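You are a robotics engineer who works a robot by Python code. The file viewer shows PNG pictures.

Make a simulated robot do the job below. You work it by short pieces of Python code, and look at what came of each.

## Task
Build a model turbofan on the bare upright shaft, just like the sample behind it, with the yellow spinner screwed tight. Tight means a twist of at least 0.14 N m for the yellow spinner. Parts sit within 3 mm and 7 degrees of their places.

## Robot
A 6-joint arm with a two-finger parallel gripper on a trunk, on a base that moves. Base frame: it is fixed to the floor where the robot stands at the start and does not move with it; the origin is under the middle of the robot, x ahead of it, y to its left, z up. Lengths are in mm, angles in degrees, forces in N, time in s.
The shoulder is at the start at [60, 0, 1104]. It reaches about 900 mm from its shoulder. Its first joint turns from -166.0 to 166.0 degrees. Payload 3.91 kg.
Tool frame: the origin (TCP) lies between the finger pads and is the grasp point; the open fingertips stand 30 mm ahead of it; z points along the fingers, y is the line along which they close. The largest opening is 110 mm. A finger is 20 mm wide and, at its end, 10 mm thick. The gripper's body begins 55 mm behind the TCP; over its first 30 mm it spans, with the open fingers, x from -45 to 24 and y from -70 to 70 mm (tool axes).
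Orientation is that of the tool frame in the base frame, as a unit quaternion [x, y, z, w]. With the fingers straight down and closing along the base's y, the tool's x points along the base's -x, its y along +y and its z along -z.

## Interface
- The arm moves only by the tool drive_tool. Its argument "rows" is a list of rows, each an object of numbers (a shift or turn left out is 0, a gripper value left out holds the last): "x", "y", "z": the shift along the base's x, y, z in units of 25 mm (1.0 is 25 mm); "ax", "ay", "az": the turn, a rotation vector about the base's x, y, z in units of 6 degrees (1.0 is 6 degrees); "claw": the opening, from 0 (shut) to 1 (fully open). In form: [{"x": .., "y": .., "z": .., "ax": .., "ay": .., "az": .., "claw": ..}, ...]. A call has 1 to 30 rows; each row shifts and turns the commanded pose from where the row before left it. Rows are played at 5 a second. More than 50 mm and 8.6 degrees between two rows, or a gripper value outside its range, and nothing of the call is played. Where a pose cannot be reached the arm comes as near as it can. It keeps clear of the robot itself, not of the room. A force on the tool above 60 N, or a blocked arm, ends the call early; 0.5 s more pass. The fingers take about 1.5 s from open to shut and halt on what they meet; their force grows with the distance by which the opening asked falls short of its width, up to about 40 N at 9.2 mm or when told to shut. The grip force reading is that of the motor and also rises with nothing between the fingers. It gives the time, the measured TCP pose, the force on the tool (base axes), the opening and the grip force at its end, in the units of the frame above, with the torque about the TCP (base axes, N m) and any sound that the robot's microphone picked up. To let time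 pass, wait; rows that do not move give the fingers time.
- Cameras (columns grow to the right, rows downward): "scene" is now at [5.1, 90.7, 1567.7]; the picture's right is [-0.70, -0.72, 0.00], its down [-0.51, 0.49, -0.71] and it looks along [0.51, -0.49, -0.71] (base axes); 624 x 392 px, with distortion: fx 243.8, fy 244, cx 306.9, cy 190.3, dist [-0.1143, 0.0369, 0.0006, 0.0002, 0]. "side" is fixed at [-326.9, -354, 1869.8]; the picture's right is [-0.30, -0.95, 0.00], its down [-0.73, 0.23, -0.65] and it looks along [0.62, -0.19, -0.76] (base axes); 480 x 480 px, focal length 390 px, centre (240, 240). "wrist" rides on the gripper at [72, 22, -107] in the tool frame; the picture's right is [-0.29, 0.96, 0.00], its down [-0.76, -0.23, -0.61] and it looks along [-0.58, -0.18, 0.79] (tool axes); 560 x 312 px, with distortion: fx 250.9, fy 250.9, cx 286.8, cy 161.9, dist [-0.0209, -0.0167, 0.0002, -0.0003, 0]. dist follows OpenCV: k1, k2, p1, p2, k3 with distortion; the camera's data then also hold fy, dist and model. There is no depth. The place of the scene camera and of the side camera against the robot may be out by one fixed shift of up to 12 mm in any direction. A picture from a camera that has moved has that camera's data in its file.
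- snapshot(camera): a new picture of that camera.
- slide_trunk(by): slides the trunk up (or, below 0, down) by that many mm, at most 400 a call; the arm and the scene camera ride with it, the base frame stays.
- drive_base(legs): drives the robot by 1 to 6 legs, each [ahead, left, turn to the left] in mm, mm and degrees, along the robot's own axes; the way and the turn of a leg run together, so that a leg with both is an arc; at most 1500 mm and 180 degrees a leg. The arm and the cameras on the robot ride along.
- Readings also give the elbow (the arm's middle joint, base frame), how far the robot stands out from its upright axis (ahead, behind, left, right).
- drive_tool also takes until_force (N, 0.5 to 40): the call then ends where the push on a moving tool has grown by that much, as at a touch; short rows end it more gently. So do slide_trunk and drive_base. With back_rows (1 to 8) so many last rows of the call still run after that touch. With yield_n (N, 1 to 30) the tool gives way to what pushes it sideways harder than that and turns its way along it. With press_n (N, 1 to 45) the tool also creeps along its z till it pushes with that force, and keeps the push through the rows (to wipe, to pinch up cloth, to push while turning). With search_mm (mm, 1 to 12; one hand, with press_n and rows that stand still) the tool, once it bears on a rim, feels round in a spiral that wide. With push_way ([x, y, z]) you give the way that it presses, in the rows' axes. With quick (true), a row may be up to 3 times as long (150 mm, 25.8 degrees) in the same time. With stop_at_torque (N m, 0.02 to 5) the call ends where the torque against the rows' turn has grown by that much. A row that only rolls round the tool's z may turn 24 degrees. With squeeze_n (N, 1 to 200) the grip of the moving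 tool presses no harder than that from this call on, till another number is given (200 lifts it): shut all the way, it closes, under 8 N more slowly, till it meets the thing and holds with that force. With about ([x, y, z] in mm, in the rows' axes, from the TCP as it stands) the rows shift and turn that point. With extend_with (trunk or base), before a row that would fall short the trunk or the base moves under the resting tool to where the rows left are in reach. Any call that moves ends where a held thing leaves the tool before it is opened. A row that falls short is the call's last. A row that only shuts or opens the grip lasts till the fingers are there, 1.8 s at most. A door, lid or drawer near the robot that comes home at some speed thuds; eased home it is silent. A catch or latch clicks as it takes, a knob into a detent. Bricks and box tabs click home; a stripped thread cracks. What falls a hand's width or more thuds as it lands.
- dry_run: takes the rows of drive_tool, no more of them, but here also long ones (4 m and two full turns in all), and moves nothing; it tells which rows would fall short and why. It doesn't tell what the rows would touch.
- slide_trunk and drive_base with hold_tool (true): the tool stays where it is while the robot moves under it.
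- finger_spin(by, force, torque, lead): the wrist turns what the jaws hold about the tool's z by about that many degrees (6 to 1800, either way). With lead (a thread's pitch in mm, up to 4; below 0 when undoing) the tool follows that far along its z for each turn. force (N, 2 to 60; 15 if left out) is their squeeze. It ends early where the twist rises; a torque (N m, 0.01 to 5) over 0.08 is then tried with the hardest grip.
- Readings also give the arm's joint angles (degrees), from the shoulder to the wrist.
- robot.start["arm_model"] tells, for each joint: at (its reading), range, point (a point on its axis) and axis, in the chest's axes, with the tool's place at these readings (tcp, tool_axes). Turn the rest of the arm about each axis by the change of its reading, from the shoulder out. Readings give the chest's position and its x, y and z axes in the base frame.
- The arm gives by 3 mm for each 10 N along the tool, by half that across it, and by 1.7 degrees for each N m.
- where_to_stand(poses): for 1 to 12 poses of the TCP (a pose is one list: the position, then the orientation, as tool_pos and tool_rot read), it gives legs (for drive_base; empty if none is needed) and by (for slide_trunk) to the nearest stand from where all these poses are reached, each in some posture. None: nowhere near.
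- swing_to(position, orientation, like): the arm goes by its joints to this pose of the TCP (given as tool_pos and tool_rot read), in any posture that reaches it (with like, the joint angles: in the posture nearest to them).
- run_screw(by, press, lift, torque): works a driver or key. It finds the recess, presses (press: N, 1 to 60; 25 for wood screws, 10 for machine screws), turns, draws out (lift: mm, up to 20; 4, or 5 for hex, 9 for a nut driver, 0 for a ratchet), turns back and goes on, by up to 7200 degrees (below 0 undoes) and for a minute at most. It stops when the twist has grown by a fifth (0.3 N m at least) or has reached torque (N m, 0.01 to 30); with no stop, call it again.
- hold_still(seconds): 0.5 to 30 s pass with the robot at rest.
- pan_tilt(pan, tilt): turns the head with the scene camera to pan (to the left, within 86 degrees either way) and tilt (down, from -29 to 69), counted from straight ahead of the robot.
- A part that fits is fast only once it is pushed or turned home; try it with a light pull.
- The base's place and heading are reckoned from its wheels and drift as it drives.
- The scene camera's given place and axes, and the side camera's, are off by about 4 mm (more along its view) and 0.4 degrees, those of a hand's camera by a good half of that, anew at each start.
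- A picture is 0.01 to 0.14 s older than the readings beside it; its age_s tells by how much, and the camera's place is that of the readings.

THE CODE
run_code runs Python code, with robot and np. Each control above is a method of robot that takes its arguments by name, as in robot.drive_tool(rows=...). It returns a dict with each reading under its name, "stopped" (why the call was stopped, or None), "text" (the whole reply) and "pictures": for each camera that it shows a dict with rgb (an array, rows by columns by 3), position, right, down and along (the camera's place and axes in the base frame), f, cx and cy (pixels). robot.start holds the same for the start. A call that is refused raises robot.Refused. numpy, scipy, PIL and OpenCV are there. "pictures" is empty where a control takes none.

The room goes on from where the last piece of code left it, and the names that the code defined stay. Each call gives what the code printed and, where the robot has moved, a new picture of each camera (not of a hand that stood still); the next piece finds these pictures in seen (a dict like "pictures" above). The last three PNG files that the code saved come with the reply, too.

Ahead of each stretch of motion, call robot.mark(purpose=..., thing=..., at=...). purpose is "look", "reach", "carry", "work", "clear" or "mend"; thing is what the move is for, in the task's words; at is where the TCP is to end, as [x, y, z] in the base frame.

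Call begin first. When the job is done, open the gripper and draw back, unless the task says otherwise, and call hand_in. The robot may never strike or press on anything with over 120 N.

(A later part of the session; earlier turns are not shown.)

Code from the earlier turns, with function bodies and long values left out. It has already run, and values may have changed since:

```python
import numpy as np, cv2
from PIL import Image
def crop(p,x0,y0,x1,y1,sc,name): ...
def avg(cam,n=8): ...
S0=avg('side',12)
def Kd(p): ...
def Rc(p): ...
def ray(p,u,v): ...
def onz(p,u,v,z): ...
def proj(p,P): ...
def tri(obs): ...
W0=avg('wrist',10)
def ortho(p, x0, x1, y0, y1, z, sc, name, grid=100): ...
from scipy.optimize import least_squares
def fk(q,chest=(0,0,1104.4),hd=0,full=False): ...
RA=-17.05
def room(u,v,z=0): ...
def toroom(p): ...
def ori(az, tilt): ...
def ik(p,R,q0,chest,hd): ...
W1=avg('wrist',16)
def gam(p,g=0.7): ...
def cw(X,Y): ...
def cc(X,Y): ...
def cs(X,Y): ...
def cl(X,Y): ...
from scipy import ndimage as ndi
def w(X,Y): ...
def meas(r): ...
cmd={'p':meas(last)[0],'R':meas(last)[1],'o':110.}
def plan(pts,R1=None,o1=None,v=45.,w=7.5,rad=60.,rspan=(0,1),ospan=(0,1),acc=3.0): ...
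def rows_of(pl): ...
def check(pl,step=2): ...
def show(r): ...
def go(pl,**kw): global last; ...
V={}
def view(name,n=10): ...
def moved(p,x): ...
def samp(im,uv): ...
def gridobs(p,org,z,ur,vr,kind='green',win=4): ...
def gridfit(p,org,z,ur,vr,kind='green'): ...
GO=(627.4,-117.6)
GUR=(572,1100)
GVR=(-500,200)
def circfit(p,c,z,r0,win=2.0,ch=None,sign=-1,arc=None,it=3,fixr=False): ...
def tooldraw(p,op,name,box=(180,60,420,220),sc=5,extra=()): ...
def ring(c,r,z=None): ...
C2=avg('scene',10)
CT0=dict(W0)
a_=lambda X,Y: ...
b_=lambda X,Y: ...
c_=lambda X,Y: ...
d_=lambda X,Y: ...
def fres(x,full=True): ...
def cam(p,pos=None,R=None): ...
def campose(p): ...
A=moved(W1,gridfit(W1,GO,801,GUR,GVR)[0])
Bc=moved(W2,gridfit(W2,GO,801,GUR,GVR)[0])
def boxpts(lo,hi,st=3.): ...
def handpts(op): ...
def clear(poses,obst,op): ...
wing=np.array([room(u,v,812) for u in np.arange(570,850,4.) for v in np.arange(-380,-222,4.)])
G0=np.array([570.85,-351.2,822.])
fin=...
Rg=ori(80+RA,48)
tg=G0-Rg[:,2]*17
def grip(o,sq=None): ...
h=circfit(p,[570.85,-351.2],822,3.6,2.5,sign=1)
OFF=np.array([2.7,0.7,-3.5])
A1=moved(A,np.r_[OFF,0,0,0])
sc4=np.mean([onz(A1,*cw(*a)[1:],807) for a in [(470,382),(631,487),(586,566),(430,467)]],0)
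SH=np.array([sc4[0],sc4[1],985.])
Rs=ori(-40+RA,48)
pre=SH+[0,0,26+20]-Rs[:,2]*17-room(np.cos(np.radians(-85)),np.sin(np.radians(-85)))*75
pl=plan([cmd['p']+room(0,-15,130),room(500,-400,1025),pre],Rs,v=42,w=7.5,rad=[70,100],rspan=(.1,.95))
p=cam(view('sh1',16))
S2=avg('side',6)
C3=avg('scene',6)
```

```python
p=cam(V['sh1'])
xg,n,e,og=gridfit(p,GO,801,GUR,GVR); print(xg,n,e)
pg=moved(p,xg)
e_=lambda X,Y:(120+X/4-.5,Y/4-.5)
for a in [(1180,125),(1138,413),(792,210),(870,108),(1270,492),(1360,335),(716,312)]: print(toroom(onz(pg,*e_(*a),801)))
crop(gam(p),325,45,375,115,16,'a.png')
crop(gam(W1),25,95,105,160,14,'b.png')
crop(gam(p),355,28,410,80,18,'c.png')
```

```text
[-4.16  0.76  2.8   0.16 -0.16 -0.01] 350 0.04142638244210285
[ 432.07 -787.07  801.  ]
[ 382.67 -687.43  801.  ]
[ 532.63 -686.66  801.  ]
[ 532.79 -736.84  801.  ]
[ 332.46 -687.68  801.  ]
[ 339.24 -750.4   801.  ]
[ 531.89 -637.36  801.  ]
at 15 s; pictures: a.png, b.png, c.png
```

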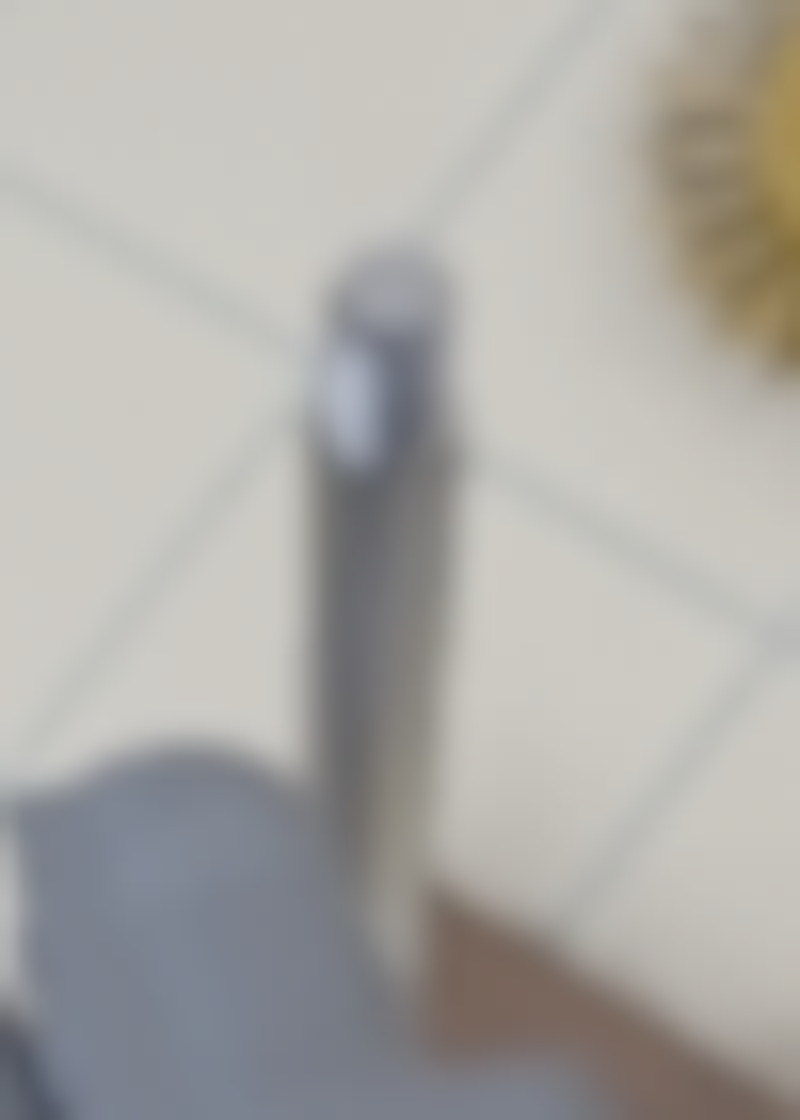

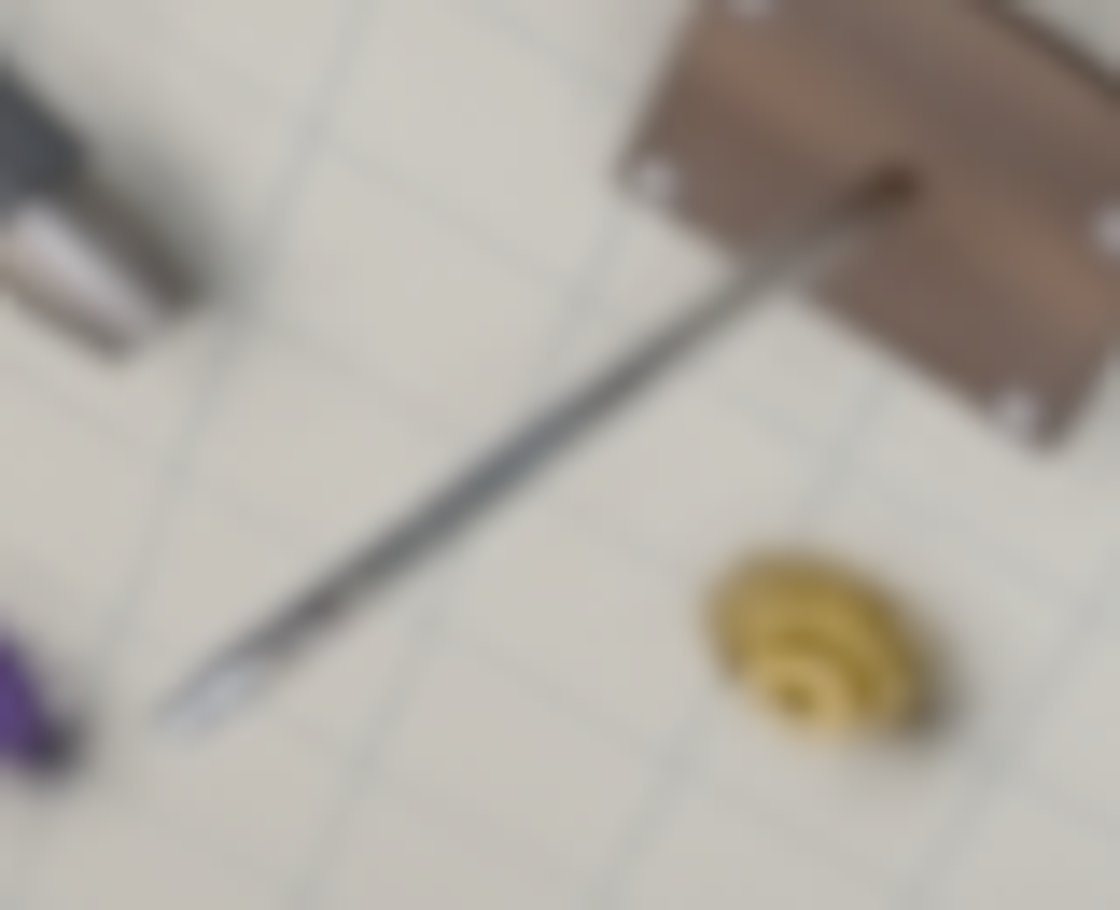

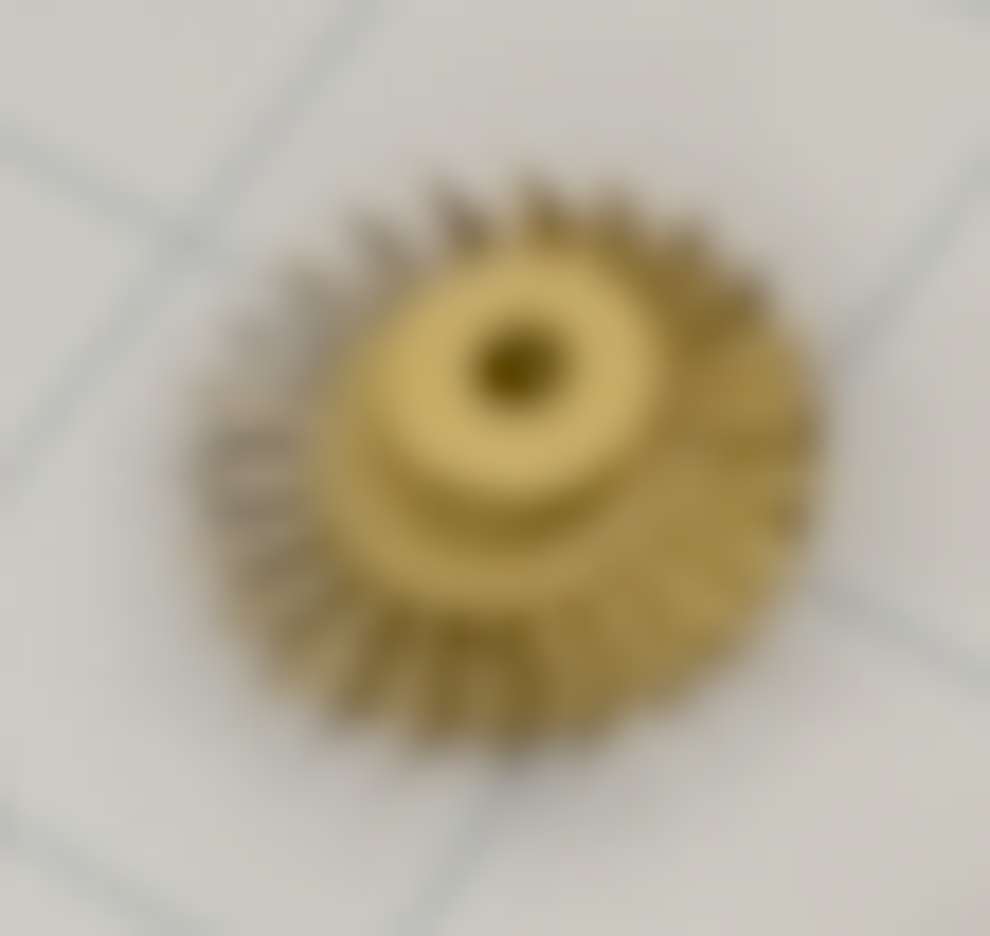

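```python
BO=[432.3,-687.2]; BUR=(250,680); BVR=(-1050,-535)
def allobs(q,win):
    o=[gridobs(q,GO,801,GUR,GVR,'green',win),gridobs(q,BO,801,BUR,BVR,'beige',win)]
    return o
def locate(p,fitb=False,x0=None):
    x=np.array([-3.3,0,3.3,0,0,0.]) if x0 is None else x0; b=np.zeros(3)
    for win in (6,4,4):
        o=allobs(moved(p,x),win)
        def f(y):
            q=moved(p,y[:6]); out=[]
            for i,oo in enumerate(o):
                if len(oo): X,U,N=oo; out.append(((proj(q,X+(room(*y[6:]) if i==1 and fitb else 0))-U)*N).sum(1))
            return np.r_[np.concatenate(out),y[3:6]*.3,y[6:]*1e-3]
        rr=least_squares(f,np.r_[x,b],loss='cauchy',f_scale=.15); x=rr.x[:6]; b=rr.x[6:]
    print('  grid fit',x,[len(oo[0]) if len(oo) else 0 for oo in o],np.median(np.abs(rr.fun)).round(3),b if fitb else '')
    return x,b
x,b=locate(p,True); x1,b1=locate(W1,True)
BO=[BO[0]+b[0],BO[1]+b[1]] if abs(b[2])<.5 else BO
x,_=locate(p); x1,_=locate(W1)
pg=moved(p,x); A=moved(W1,x1); V['sh1']['g']=pg
f_=lambda X,Y:(325+X/16-.5,45+Y/16-.5); g_=lambda X,Y:(25+X/14-.5,95+Y/14-.5); h_=lambda X,Y:(355+X/18-.5,28+Y/18-.5)
tip,e=tri([(pg,*f_(388,289)),(A,*g_(183,722))]); print('tip',tip,e)
print('gold',tri([(pg,*h_(520,367)),(A,*g_(797,695))]))
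print('screw',tri([(pg,*e_(1047,499)),(A,*g_(652,180))]),'corner',tri([(pg,*e_(1079,494)),(A,*g_(611,180))]))
print('white',tri([(pg,*e_(177,551)),(A,*w(137,728))]),'fan',tri([(pg,*e_(402,323)),(A,*c_(252,233))]))
for z in (807,809,811): print('foot',onz(A,*g_(900,180),z))
def shaftedges(q,c,zs,half=6):
    g=q['rgb'].astype(float).mean(2); out=[]
    d=np.r_[(np.array(c)-q['position'])[:2],0]; d/=np.linalg.norm(d); n=np.array([-d[1],d[0],0]); t=np.linspace(-half,half,97)
    for z in zs:
        uv=proj(q,np.r_[c[:2],z]+t[:,None]*n); pr=ndi.map_coordinates(g,[uv[:,1],uv[:,0]],order=3); dd=np.gradient(pr)
        l=t[:40][np.argmin(dd[:40])]; r=t[56:][np.argmax(dd[56:])]; out.append((z,(l+r)/2,r-l))
    return np.array(out),n
print(shaftedges(pg,tip,np.arange(900,980,8)))
print(shaftedges(A,tip,np.arange(870,980,12),8))
hp=V['gray_held']
z=cmd['p'][2]+(822-hp['cp'][2])
h=circfit(p,onz(p,287.5,130,z),z,3.8,2.5,sign=1); print(h,circfit(p,h[0],z,23.2,2,sign=0),(h[0]-cmd['p'])@cmd['R'])
```

```text
grid fit [-4.43  1.16  2.91  0.12 -0.18 -0.04] [350, 268] 0.041 [ 0.03 -0.24  0.05]
  grid fit [-2.75 -1.06  0.26  0.06 -0.27  0.25] [441, 230] 0.054 [-0.04 -1.8  -1.77]
  grid fit [-4.44  1.16  2.88  0.12 -0.18 -0.04] [350, 268] 0.042 
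  grid fit [-2.25 -0.84  0.42  0.04 -0.23  0.23] [441, 228] 0.058 
tip [ 225.87 -706.06  983.65] [0.3, 0.3]
gold (array([ 214.81, -831.32,  817.49]), [0.2, 0.2])
screw (array([ 183.42, -726.83,  811.51]), [0.4, 0.4]) corner (array([ 174.14, -732.96,  808.24]), [0.1, 0.1])
white (array([ 492.45, -605.23,  817.57]), [0.3, 0.3]) fan (array([ 431.28, -718.43,  823.68]), [1.0, 1.0])
foot [ 222.92 -708.84  807.  ]
foot [ 224.01 -707.21  809.  ]
foot [ 225.1  -705.57  811.  ]
(array([[900.  ,  -0.31,   2.62],
       [908.  ,   0.44,   3.12],
       [916.  ,  -1.69,   7.38],
       [924.  ,  -0.94,   5.88],
       [932.  ,  -0.5 ,   7.  ],
       [940.  ,  -0.25,   7.25],
       [948.  ,  -0.19,   7.38],
       [956.  ,  -0.25,   7.25],
       [964.  ,  -0.12,   7.25],
       [972.  ,   0.25,   7.25]]), array([0.96, 0.29, 0.  ]))
(array([[870.  ,  -1.08,   5.5 ],
       [882.  ,  -0.83,   5.33],
       [894.  ,  -0.75,   5.83],
       [906.  ,  -0.83,   6.33],
       [918.  ,  -0.75,   6.5 ],
       [930.  ,  -0.5 ,   6.33],
       [942.  ,  -0.75,   5.83],
       [954.  ,  -0.83,   5.67],
       [966.  ,  -0.5 ,   7.33],
       [978.  ,  -0.5 ,   7.67]]), array([ 0.83, -0.55,  0.  ]))
(array([ 242.3 , -638.63, 1022.  ]), 4.07, 0.03) (array([ 241.89, -638.32, 1022.  ]), 23.7, 0.07) [ 0.8  -0.44 17.89]
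at 15 s; pictures: none, as the robot has not moved
```

```python
views=[moved(W0,gridfit(W0,GO,801,GUR,GVR)[0]),A,Bc,moved(cam(V['gray_at']),gridfit(cam(V['gray_at']),GO,801,GUR,GVR)[0]),pg]
OBS=[allobs(q,4) for q in views]
def intr(q,k):
    q=dict(q); q['f']=250.9+k[0]; q['fy']=250.9+k[0]; q['cx']=286.8+k[1]; q['cy']=161.9+k[2]; q['dist']=np.array([-0.0209+k[3]/100,-0.0167+k[4]/100,0.0002,-0.0003,0]); return q
def f(y):
    out=[]
    for j,(q,o) in enumerate(zip(views,OBS)):
        q=moved(intr(q,y[:5]),y[8+6*j:14+6*j])
        for i,oo in enumerate(o):
            if len(oo): X,U,N=oo; out.append(((proj(q,X+(room(*y[5:8]) if i==1 else 0))-U)*N).sum(1))
    return np.concatenate(out)
rr=least_squares(f,np.zeros(8+6*len(views)),loss='cauchy',f_scale=.1)
print(rr.x[:8],np.sqrt(np.diag(np.linalg.inv(rr.jac.T@rr.jac)))[:8]*.07,np.median(np.abs(rr.fun)),np.median(np.abs(f(0*rr.x)))); print(rr.x[8:].reshape(-1,6))
KI=rr.x[:5]
vv=[moved(intr(q,KI),rr.x[8+6*j:14+6*j]) for j,q in enumerate(views)]
tip,e=tri([(vv[4],*f_(388,289)),(vv[1],*g_(183,722))]); print('tip',tip,e)
print('corner',tri([(vv[4],*e_(1079,494)),(vv[1],*g_(611,180))]))
for z in (807,809,811): print('foot',onz(vv[1],*g_(900,180),z),np.mean([onz(vv[1],*cw(*a)[1:],z) for a in [(470,382),(631,487),(586,566),(430,467)]],0))
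print(shaftedges(vv[4],tip,np.arange(932,980,8))[0].T)
print(shaftedges(vv[1],tip,np.arange(870,980,12),8)[0].T)
```

```text
[-0.42 -0.6  -0.9   0.01  0.    0.15 -0.15 -0.2 ] [0.18 0.07 0.12 0.02 0.01 0.05 0.04 0.08] 0.04185187900651177 0.0498052081560316
[[ 1.57 -0.42 -2.97 -0.07  0.19 -0.12]
 [-0.6  -1.18 -1.32  0.15  0.1  -0.02]
 [ 0.51  0.9   0.05  0.03  0.02 -0.01]
 [-0.33  0.79  0.15 -0.03 -0.09 -0.04]
 [ 1.29 -0.88 -0.3  -0.03 -0.04 -0.02]]
tip [ 226.35 -706.11  983.8 ] [0.6, 0.6]
corner (array([ 174.29, -732.99,  808.31]), [0.2, 0.2])
foot [ 222.97 -708.84  807.  ] [ 220.85 -715.06  807.  ]
foot [ 224.07 -707.2   809.  ] [ 221.95 -713.4   809.  ]
foot [ 225.16 -705.57  811.  ] [ 223.05 -711.75  811.  ]
[[932.   940.   948.   956.   964.   972.  ]
 [ -0.69  -0.25  -0.19  -0.25  -0.12   0.19]
 [  6.88   7.25   7.38   7.25   7.25   7.38]]
[[870.   882.   894.   906.   918.   930.   942.   954.   966.   978.  ]
 [ -1.42  -1.17  -1.08  -1.17  -1.    -0.83  -1.08  -1.17  -0.75  -0.67]
 [  5.5    5.33   5.83   6.33   6.33   6.33   5.83   5.67   7.5    7.67]]
at 15 s; pictures: none, as the robot has not moved
```

```python
CT0['cx']=286.3; CT0['cy']=161.3
rr=least_squares(fres,np.zeros(8)); HE=rr.x[:6].copy(); print(HE)
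def cam(p,pos=None,R=None):
    c=moved(CT0,HE); pos=p['cp'] if pos is None else pos; R=p['cR'] if R is None else R
    q=dict(p); q['cx'],q['cy']=CT0['cx'],CT0['cy']; q['right'],q['down'],q['along']=Rc(c)@R.T; q['position']=pos+R@c['position']; q['tp'],q['tR']=pos,R; return q
def loc(name):
    p=cam(V[name]); x,_=locate(p); g=moved(p,x); V[name]['g']=g; V[name]['x']=x; return p,g
def xfer(a,b,X): return (np.array(X)-a['position'])@Rc(a).T@Rc(b)+b['position']
p,pg=loc('sh1'); ph,phg=loc('gray_held'); loc('gray_pre')
W1c=cam(W1,*campose(W1)); A=moved(W1c,locate(W1c)[0])
c1,c2_=onz(pg,*e_(1079,494),808.5),onz(pg,*e_(828,618),806); print(toroom(c1),toroom(c2_),toroom([225.9,-705.3,0]))
print([toroom(onz(A,*cw(*a)[1:],808.5)) for a in [(484,328),(680,460),(600,585),(412,466)]])
print([onz(pg,*f_(388,289),z) for z in (983,984,985,986)])
TIP=onz(pg,*f_(388,289),984.5)
hg=circfit(phg,onz(phg,287.5,130,826.7),826.7,3.8,2.5,sign=1)[0]
hb=xfer(phg,pg,hg-[0,0,26]); print('bottom of bore now',hb,'top',xfer(phg,pg,hg),'tip',TIP)
d=xfer(pg,p,TIP+[0,0,6])-xfer(pg,p,hb); print(d)
pl=plan([cmd['p']+d],v=30)
r=go(pl)
view('sh2',16); p,pg=loc('sh2')
hb=xfer(phg,pg,hg-[0,0,26]); print('bottom of bore now',hb,hb-TIP)
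tooldraw(pg,0,'a.png',box=(220,80,380,210),sc=8,extra=[ring(TIP,2.6),ring(TIP,3.5,808.5),ring(hb,4)])
crop(gam(pg),220,80,380,210,8,'b.png')
```

```text
[-2.92 -3.13  3.8  -0.24 -0.01 -0.14]
  grid fit [-3.79  0.93  3.09  0.13 -0.13 -0.07] [350, 268] 0.04 
  grid fit [-3.18 -0.35  4.82  0.14  0.11 -0.06] [109, 0] 0.032 
  grid fit [-3.   -0.81  3.19  0.35  0.07  0.15] [261, 0] 0.028 
  grid fit [-2.71  3.1   3.82 -0.03  0.03  0.06] [441, 228] 0.058 
[ 381.53 -649.64  808.5 ] [ 424.48 -566.05  806.  ] [ 422.77 -608.07    0.  ]
[array([ 383.09, -563.78,  808.5 ]), array([ 465.23, -563.79,  808.5 ]), array([ 463.67, -648.93,  808.5 ]), array([ 381.28, -648.78,  808.5 ])]
[array([ 226.58, -707.06,  983.  ]), array([ 226.42, -706.51,  984.  ]), array([ 226.25, -705.96,  985.  ]), array([ 226.09, -705.41,  986.  ])]
bottom of bore now [ 238.74 -637.45  998.89] top [ 238.76 -637.5  1024.89] tip [ 226.34 -706.23  984.5 ]
[-12.33 -68.82  -8.21]
t 16.8 pos [ 219.1 -697.4 1024.4] err [-2.98 -1.31 -0.77] [-0.01, 0.18, -0.02] F [0.3, -0.3, 0.2] T [0.0, -0.04, 0.02] open 35.2 grip 0.1 q [68.7, 30.2, 0.0, 108.2, 77.4, 39.4, 60.4] chest [239.8, -198.7, 1105.1] stopped stopped in row 6: the held thing left the tool; the commanded pose is now the measured one
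  >> joints allow a turn about the tool's z of: [110.0, -230.0]
  >> heard: thud
  >> stopped in row 6: the held thing left the tool; the commanded pose is now the measured one
  grid fit [-2.16  0.76  4.34 -0.08 -0.29  0.09] [251, 333] 0.04 
bottom of bore now [ 225.47 -708.23  991.35] [-0.87 -1.99  6.85]
at 17 s; pictures: scene, wrist, side, a.png, b.png
```

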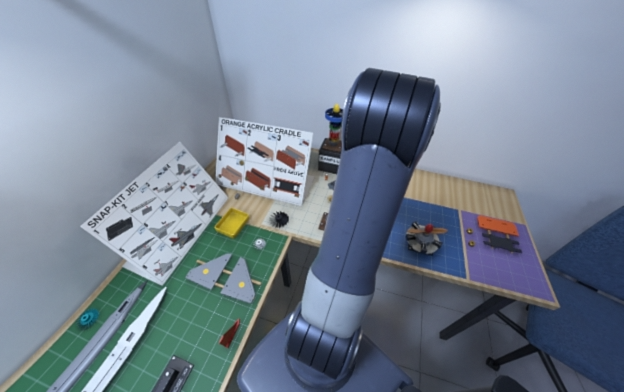

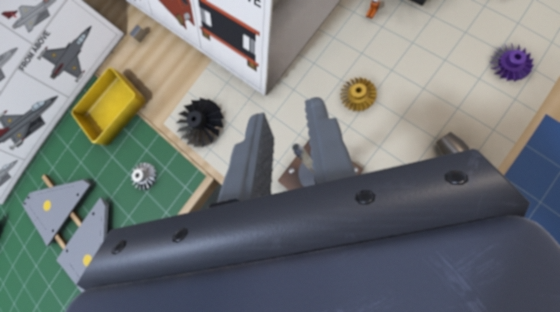

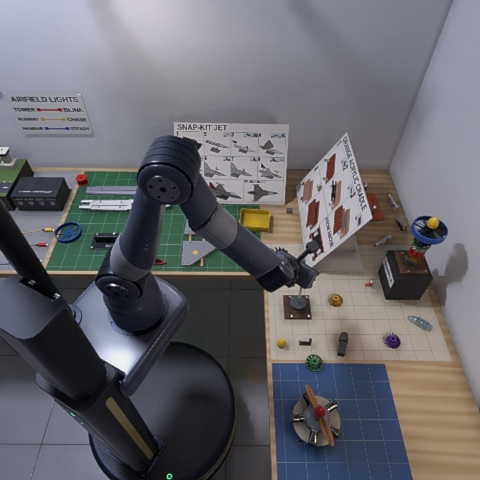

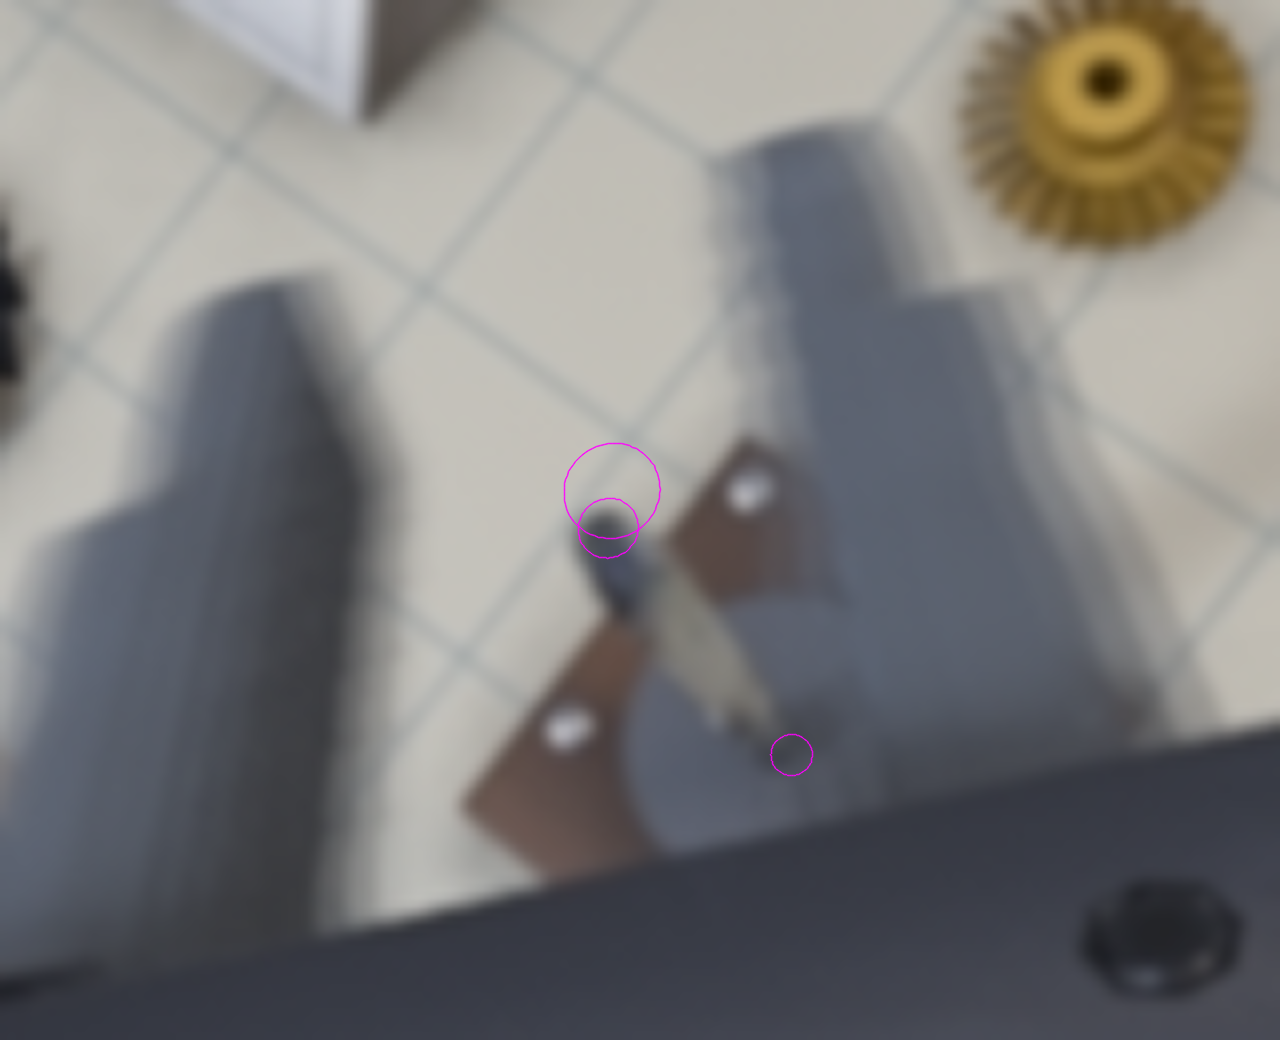

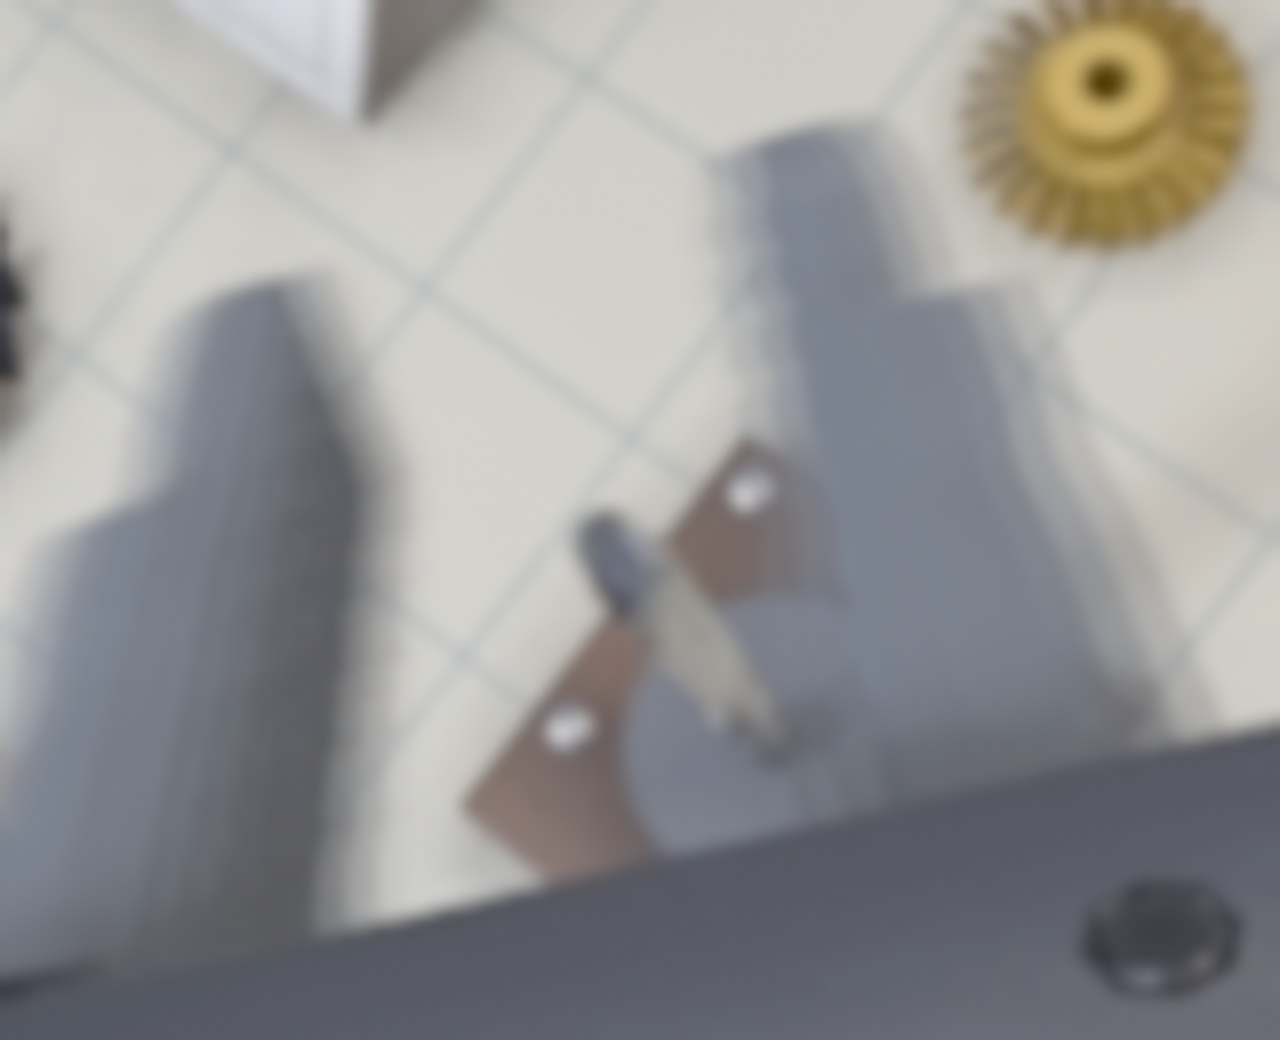

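```python
view('sh3',16); p,pg=loc('sh3')
print(campose(V['sh3'])[0]-cmd['p'])
tooldraw(pg,0,'a.png',box=(250,110,370,200),sc=10,extra=[ring(TIP,2.6),ring(TIP,23.3,834.5),ring(TIP,4,834.5)])
S3=avg('side',10); crop(gam(S3),270,260,330,330,14,'b.png')
crop(gam(S3),395,235,445,280,18,'c.png')
g2=V['sh2']['g']
for z in (830,834.5,839): print(circfit(g2,TIP,z,23.3,3,ch=(-1,0,1),arc=np.r_[-75:-35:4,0:50:4]))
```

```text
grid fit [-2.38  0.83  4.13  0.02 -0.34  0.1 ] [253, 326] 0.039 
[ 1.44  0.19 -0.31]
(array([ 226.98, -705.3 ,  830.  ]), 24.31, 0.15)
(array([ 226.38, -704.96,  834.5 ]), 23.97, 0.16)
(array([ 225.75, -704.63,  839.  ]), 23.66, 0.17)
at 18 s; pictures: a.png, b.png, c.png
```

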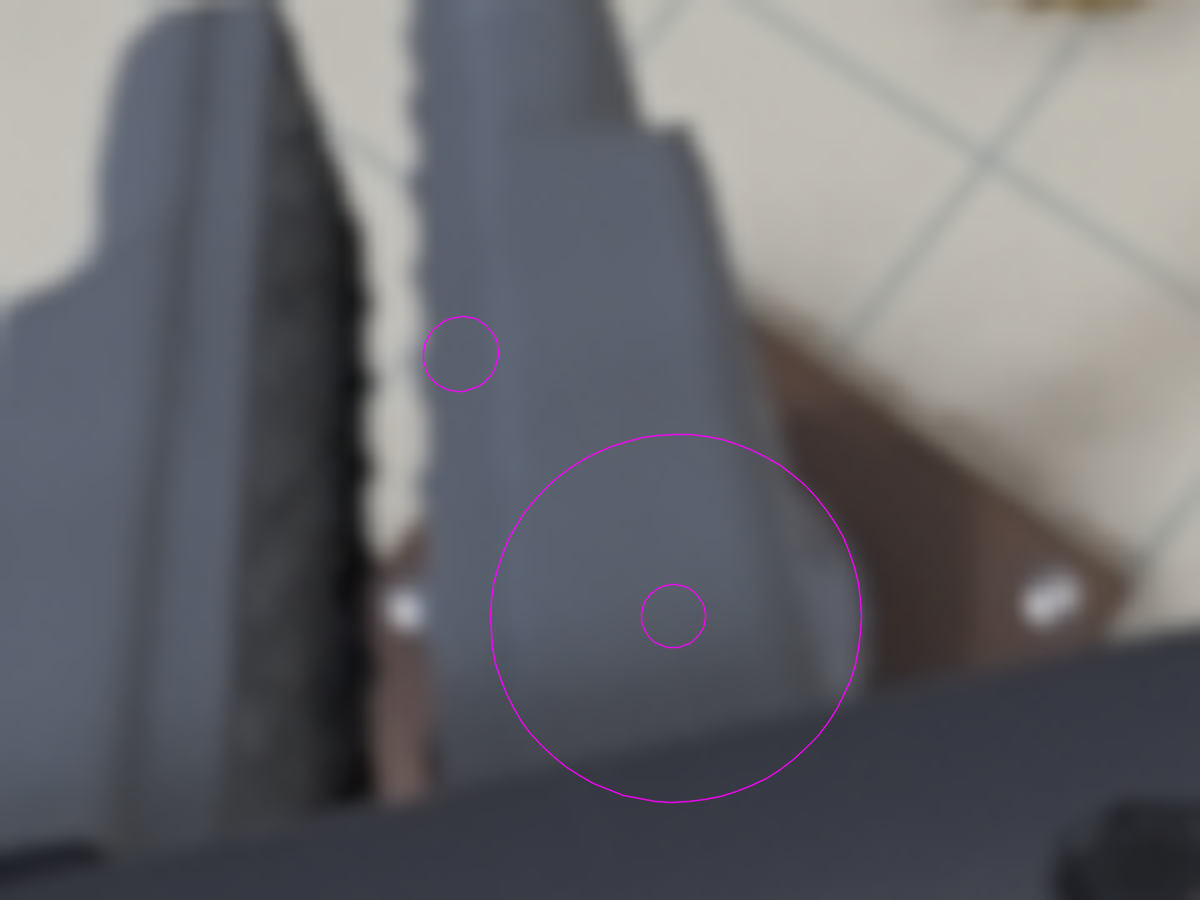

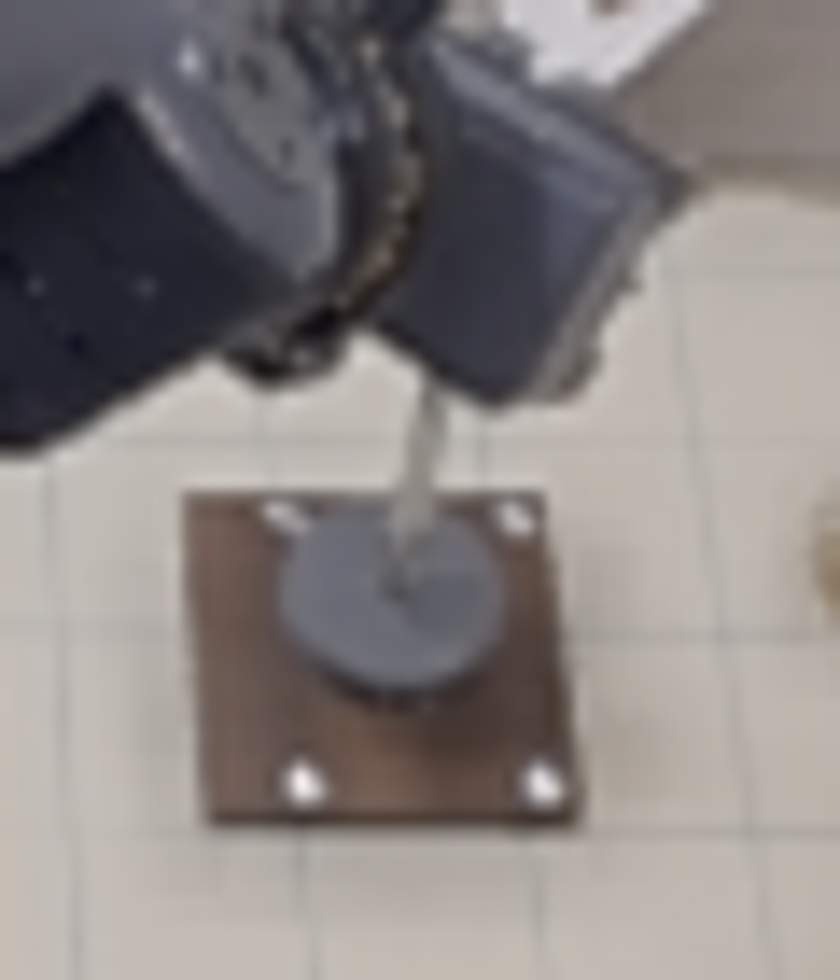

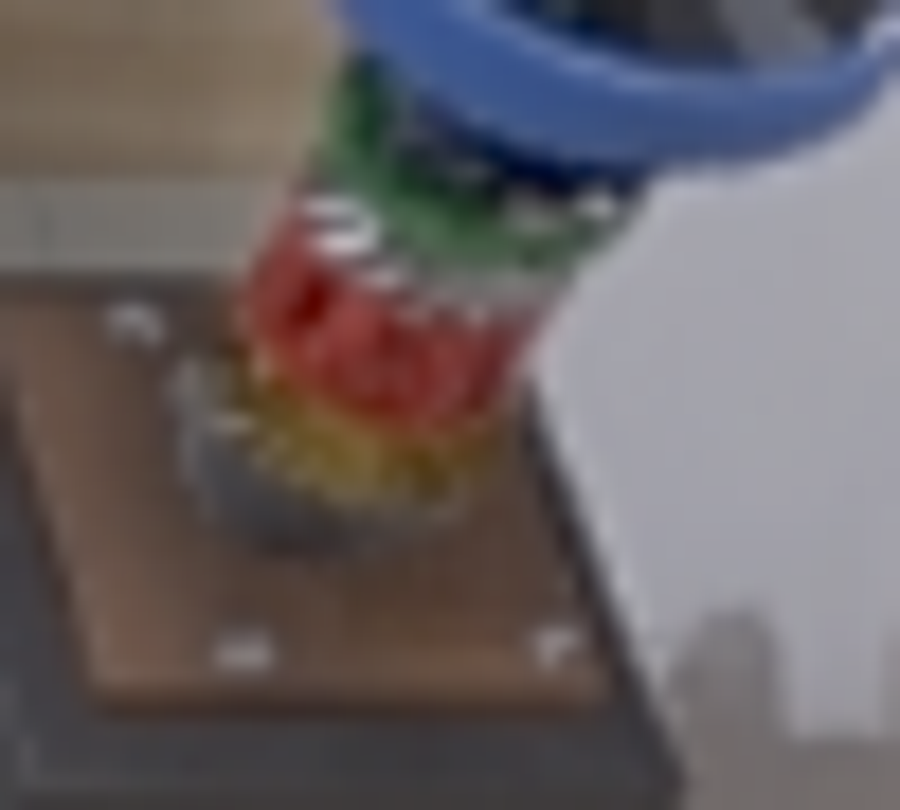

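```python
g1=V['sh1']['g']; g2=V['sh2']['g']; g3=V['sh3']['g']
k_=lambda X,Y:(220+X/8-.5,80+Y/8-.5)
print('tip',tri([(g1,*f_(388,289)),(g2,*k_(603,536))]),tri([(g1,*f_(388,289)),(g2,*k_(603,536)),(A,*g_(183,722))]))
print('gold',tri([(g1,*h_(520,367)),(g2,*k_(1107,81)),(A,*g_(797,695))]))
for z in (816,817.5,819):
    print(z,[circfit(g,[214.8,-831.3],z,3.8,2.5,sign=1) for g in (g1,g3)])
def rect(g,c,z,half=32,sc=14,rs=()):
    im=ortho(dict(g,rgb=gam(g,.8)),c[0]-half,c[0]+half,c[1]-half,c[1]+half,z,sc,None,grid=0)
    return im
def overlay(gs,c,rings,name,half=32,size=520):
    ims=[]
    for g in gs:
        uv=proj(g,[c[0],c[1],np.mean([z for r,z in rings])])[0]; hw=int(half*g['f']/((np.r_[c[:2],rings[0][1]]-g['position'])@g['along']))+2
        sc=size/(2*hw); M=np.array([[sc,0,-(uv[0]-hw)*sc],[0,sc,-(uv[1]-hw)*sc]])
        im=cv2.warpAffine(gam(g,.8),M,(size,size),flags=cv2.INTER_CUBIC); raw=im.copy()
        for r,z in rings:
            for q in (proj(g,ring(c,r,z))[::2]-(uv-hw))*sc: cv2.circle(im,(int(round(q[0])),int(round(q[1]))),1,(255,0,255),-1)
        ims.append(np.vstack([raw,im]))
    Image.fromarray(np.hstack(ims)).save(name)
GD=circfit(g3,[214.8,-831.3],817.5,3.8,2.5,sign=1)[0]
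overlay([g1,g3,A],GD,[(10,817.5),(14,811),(23,809),(23,802)],'a.png')
overlay([g1,g3,A],[492.45,-605.23],[(8,817.5),(11,811),(18,809),(18,802)],'b.png')
```

```text
tip (array([ 225.99, -705.14,  986.46]), [0.0, 0.0]) (array([ 226.31, -705.59,  984.34]), [0.6, 0.2, 0.6])
gold (array([ 214.84, -831.49,  817.33]), [0.2, 0.0, 0.2])
816 [(array([ 214.83, -832.55,  816.  ]), 3.5, 0.07), (array([ 215.04, -832.17,  816.  ]), 3.46, 0.08)]
817.5 [(array([ 214.76, -831.58,  817.5 ]), 3.49, 0.07), (array([ 214.9 , -831.49,  817.5 ]), 3.44, 0.08)]
819 [(array([ 214.68, -830.6 ,  819.  ]), 3.47, 0.07), (array([ 214.77, -830.81,  819.  ]), 3.43, 0.08)]
at 18 s; pictures: a.png, b.png
```

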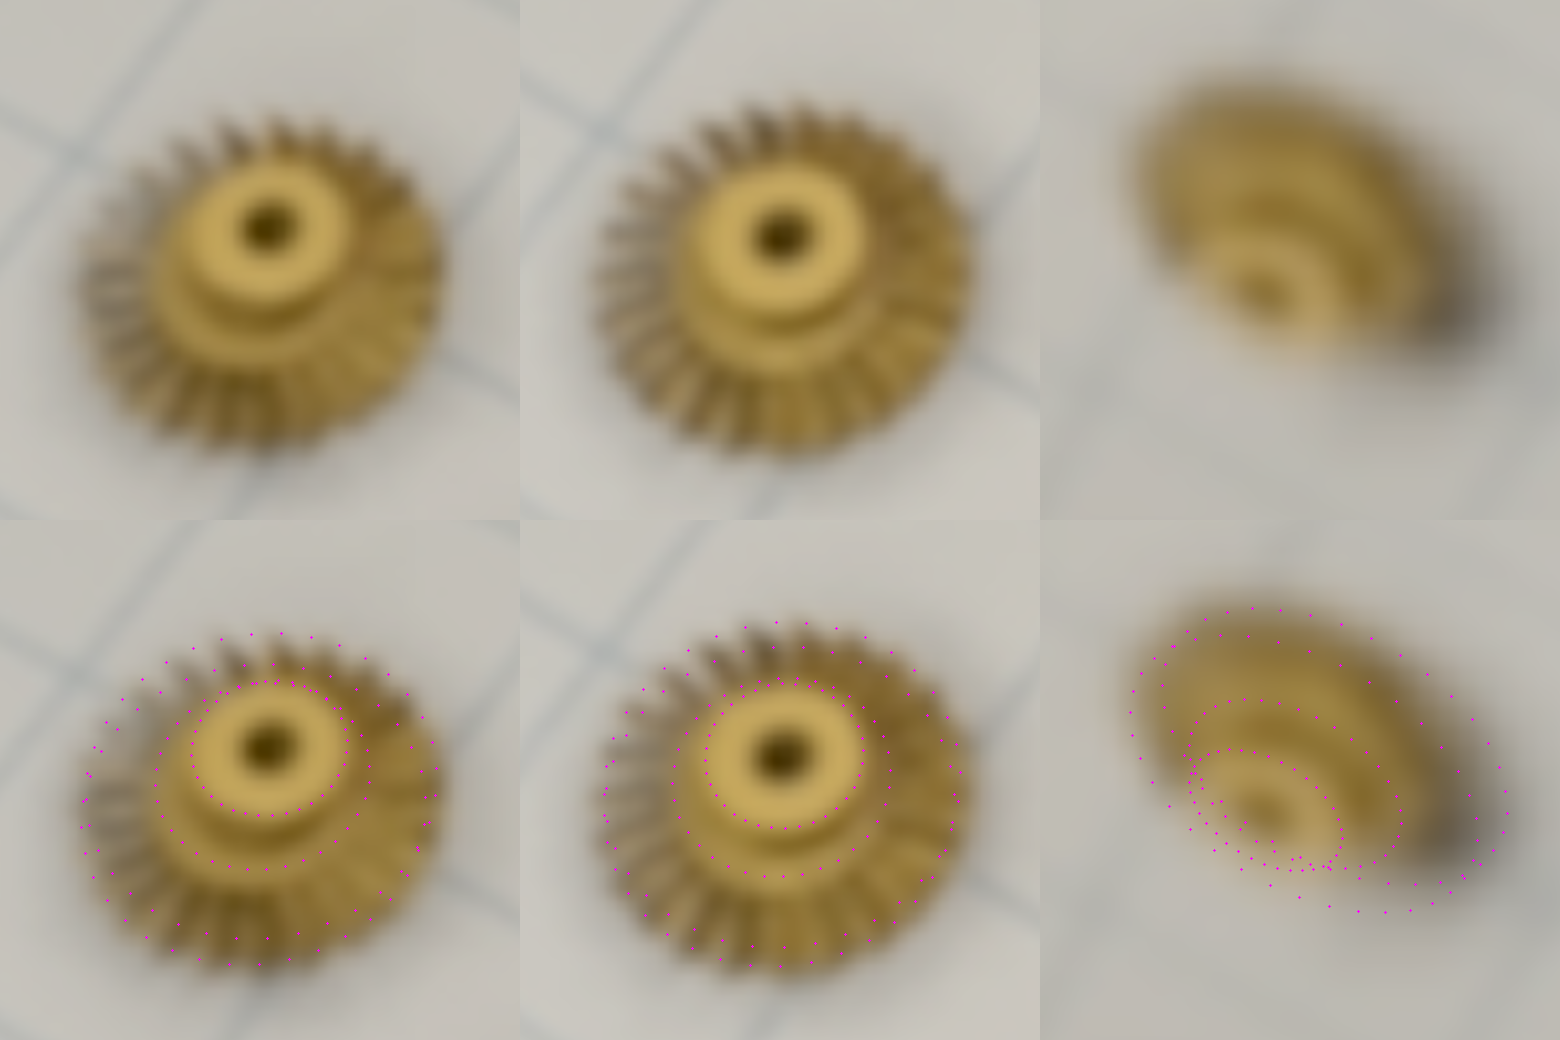

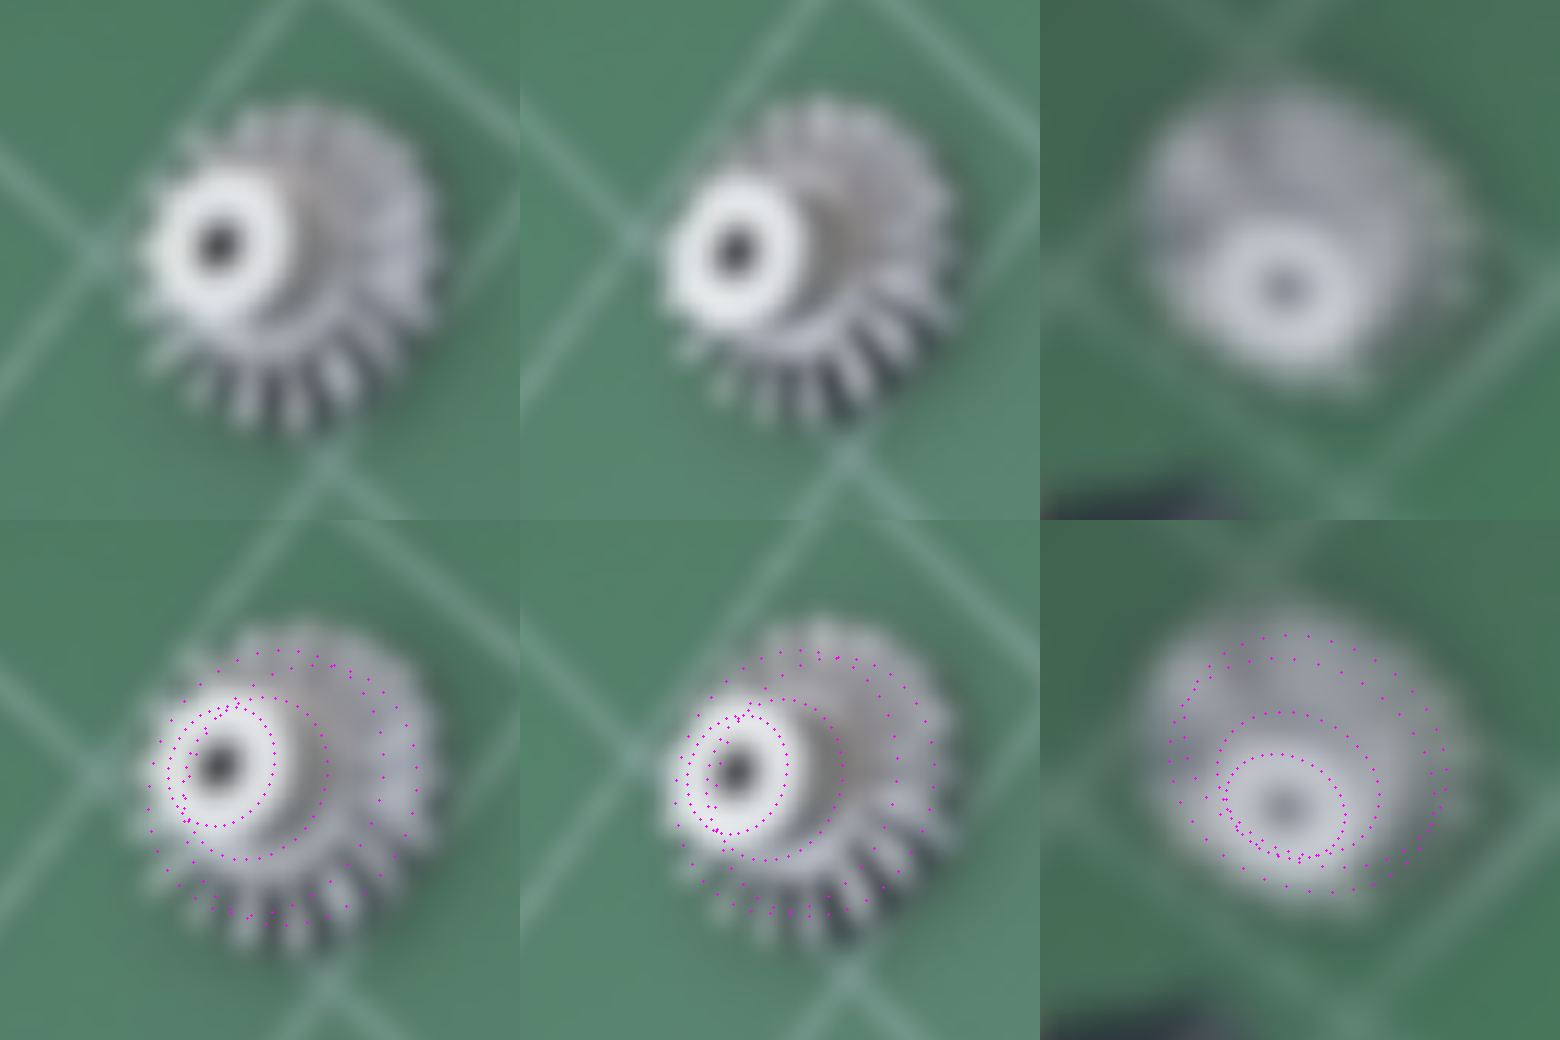

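```python
TIP=np.array([226.0,-705.1,986.])
def tcp_g(name):
    p,g=cam(V[name]),V[name]['g']; return xfer(p,g,V[name]['cp']),Rc(g).T@Rc(p)@V[name]['cR']
def Dof(name): return V[name]['cp']-tcp_g(name)[0]
for n in ('gray_pre','gray_held','sh1','sh2','sh3'): print(n,Dof(n),V[n]['tp']-tcp_g(n)[0],campose(V[n])[0]-tcp_g(n)[0])
D=Dof('sh3')
def hdir(R):
    h=np.cross([0,0,1.],R[:,1]); return h/np.linalg.norm(h)
def corner_pose(c,zc,R,fwd=1.5):
    """TCP so that the pads' low corner is at height zc and fwd mm behind the part's axis"""
    return np.r_[c[:2],zc]-hdir(R)*fwd-R@np.array([-9.7,0,30])
def cyl(c,r,z0,z1,st=4.): return np.vstack([ring(c,rr,z)[::max(1,int(12*st/max(rr,1)))] for z in np.linspace(z0,z1,int((z1-z0)/st)+2) for rr in (r,)]+[ring(c,rr,z1)[::4] for rr in np.arange(0,r,st)])
def rbox(u,v,z,st=6.): return np.array([room(*x) for x in boxpts((u[0],v[0],z[0]),(u[1],v[1],z[1]),st)])
print('poster',toroom(onz(g1,*e_(682,230),801)),toroom(tri([(S0,372,217),(C2,300+93/7,95+262/7)])[0]),'engine',toroom(onz(g1,470,92,815)),toroom(onz(g1,505,130,815)))
OB={'shaft':cyl(TIP,3.5,808,987),'engine':rbox((260,350),(-750,-705),(801,832)),
    'poster':np.array([room(u,-655-t*130,801+t*270) for u in np.arange(553,980,8.) for t in np.linspace(0,1,40)])}
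Rg=ori(-15+RA,42); tg=corner_pose(GD,802.3,Rg)
pl=plan([cmd['p']+room(8,-105,8),tg+D+[0,0,110],tg+D+[0,0,22]],Rg,62,v=40,rad=[50,40],ospan=(0,.6),rspan=(0,.6))
print(clear([(p-D,R) for p,R,o in pl],OB,62)); check(pl)
```

```text
gray_pre [ 3.24  0.05 -3.39] [ 4.74  0.15 -3.79] [ 4.1   0.37 -4.88]
gray_held [ 3.38  0.04 -4.91] [ 3.48 -0.71 -3.99] [ 3.56  0.7  -4.06]
sh1 [ 3.55 -1.16 -3.13] [ 3.04 -1.19 -4.6 ] [ 3.86 -0.29 -3.57]
sh2 [ 1.53 -0.64 -4.52] [ 1.53 -0.64 -4.52] [ 3.44 -0.05 -5.2 ]
sh3 [ 1.63 -0.92 -4.32] [ 1.63 -0.92 -4.32] [ 3.07 -0.73 -4.63]
poster [ 564.63 -657.66  801.  ] [ 555.27 -812.73 1072.38] engine [ 323.31 -738.21  815.  ] [ 263.88 -718.45  815.  ]
{'shaft': {'fing': 24.8, 'body': 35.2, 'cam': 105.7}, 'engine': {'fing': 61.2, 'body': 32.5, 'cam': 144.9}, 'poster': {'fing': 80.8, 'body': 126.3, 'cam': 116.6}, 'lowest': {'fing': 824.1, 'body': 863.8, 'cam': 971.4}}
0 [ 217.65 -703.83 1024.9 ] [ 68.51  31.23 106.63  76.27  39.75  61.36] dq 1.6 0.0
2 [ 206.09 -755.24 1028.8 ] [67.93 37.84 92.35 63.21 46.29 70.89] dq 9.4 0.0
4 [ 200.03 -812.01  986.15] [66.51 52.   72.73 52.11 56.65 72.72] dq 7.9 0.0
6 [ 204.29 -824.58  908.22] [65.58 62.36 67.88 53.66 54.53 66.75] dq 4.7 0.0
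8 [ 204.36 -824.79  855.37] [65.57 68.67 66.03 56.4  51.96 62.18] dq 2.4 0.0
9 [ 204.36 -824.79  848.77] [65.57 69.49 65.71 56.73 51.69 61.65] dq 0.8 0.0
every row is in reach
at 18 s; pictures: scene, wrist, side
```

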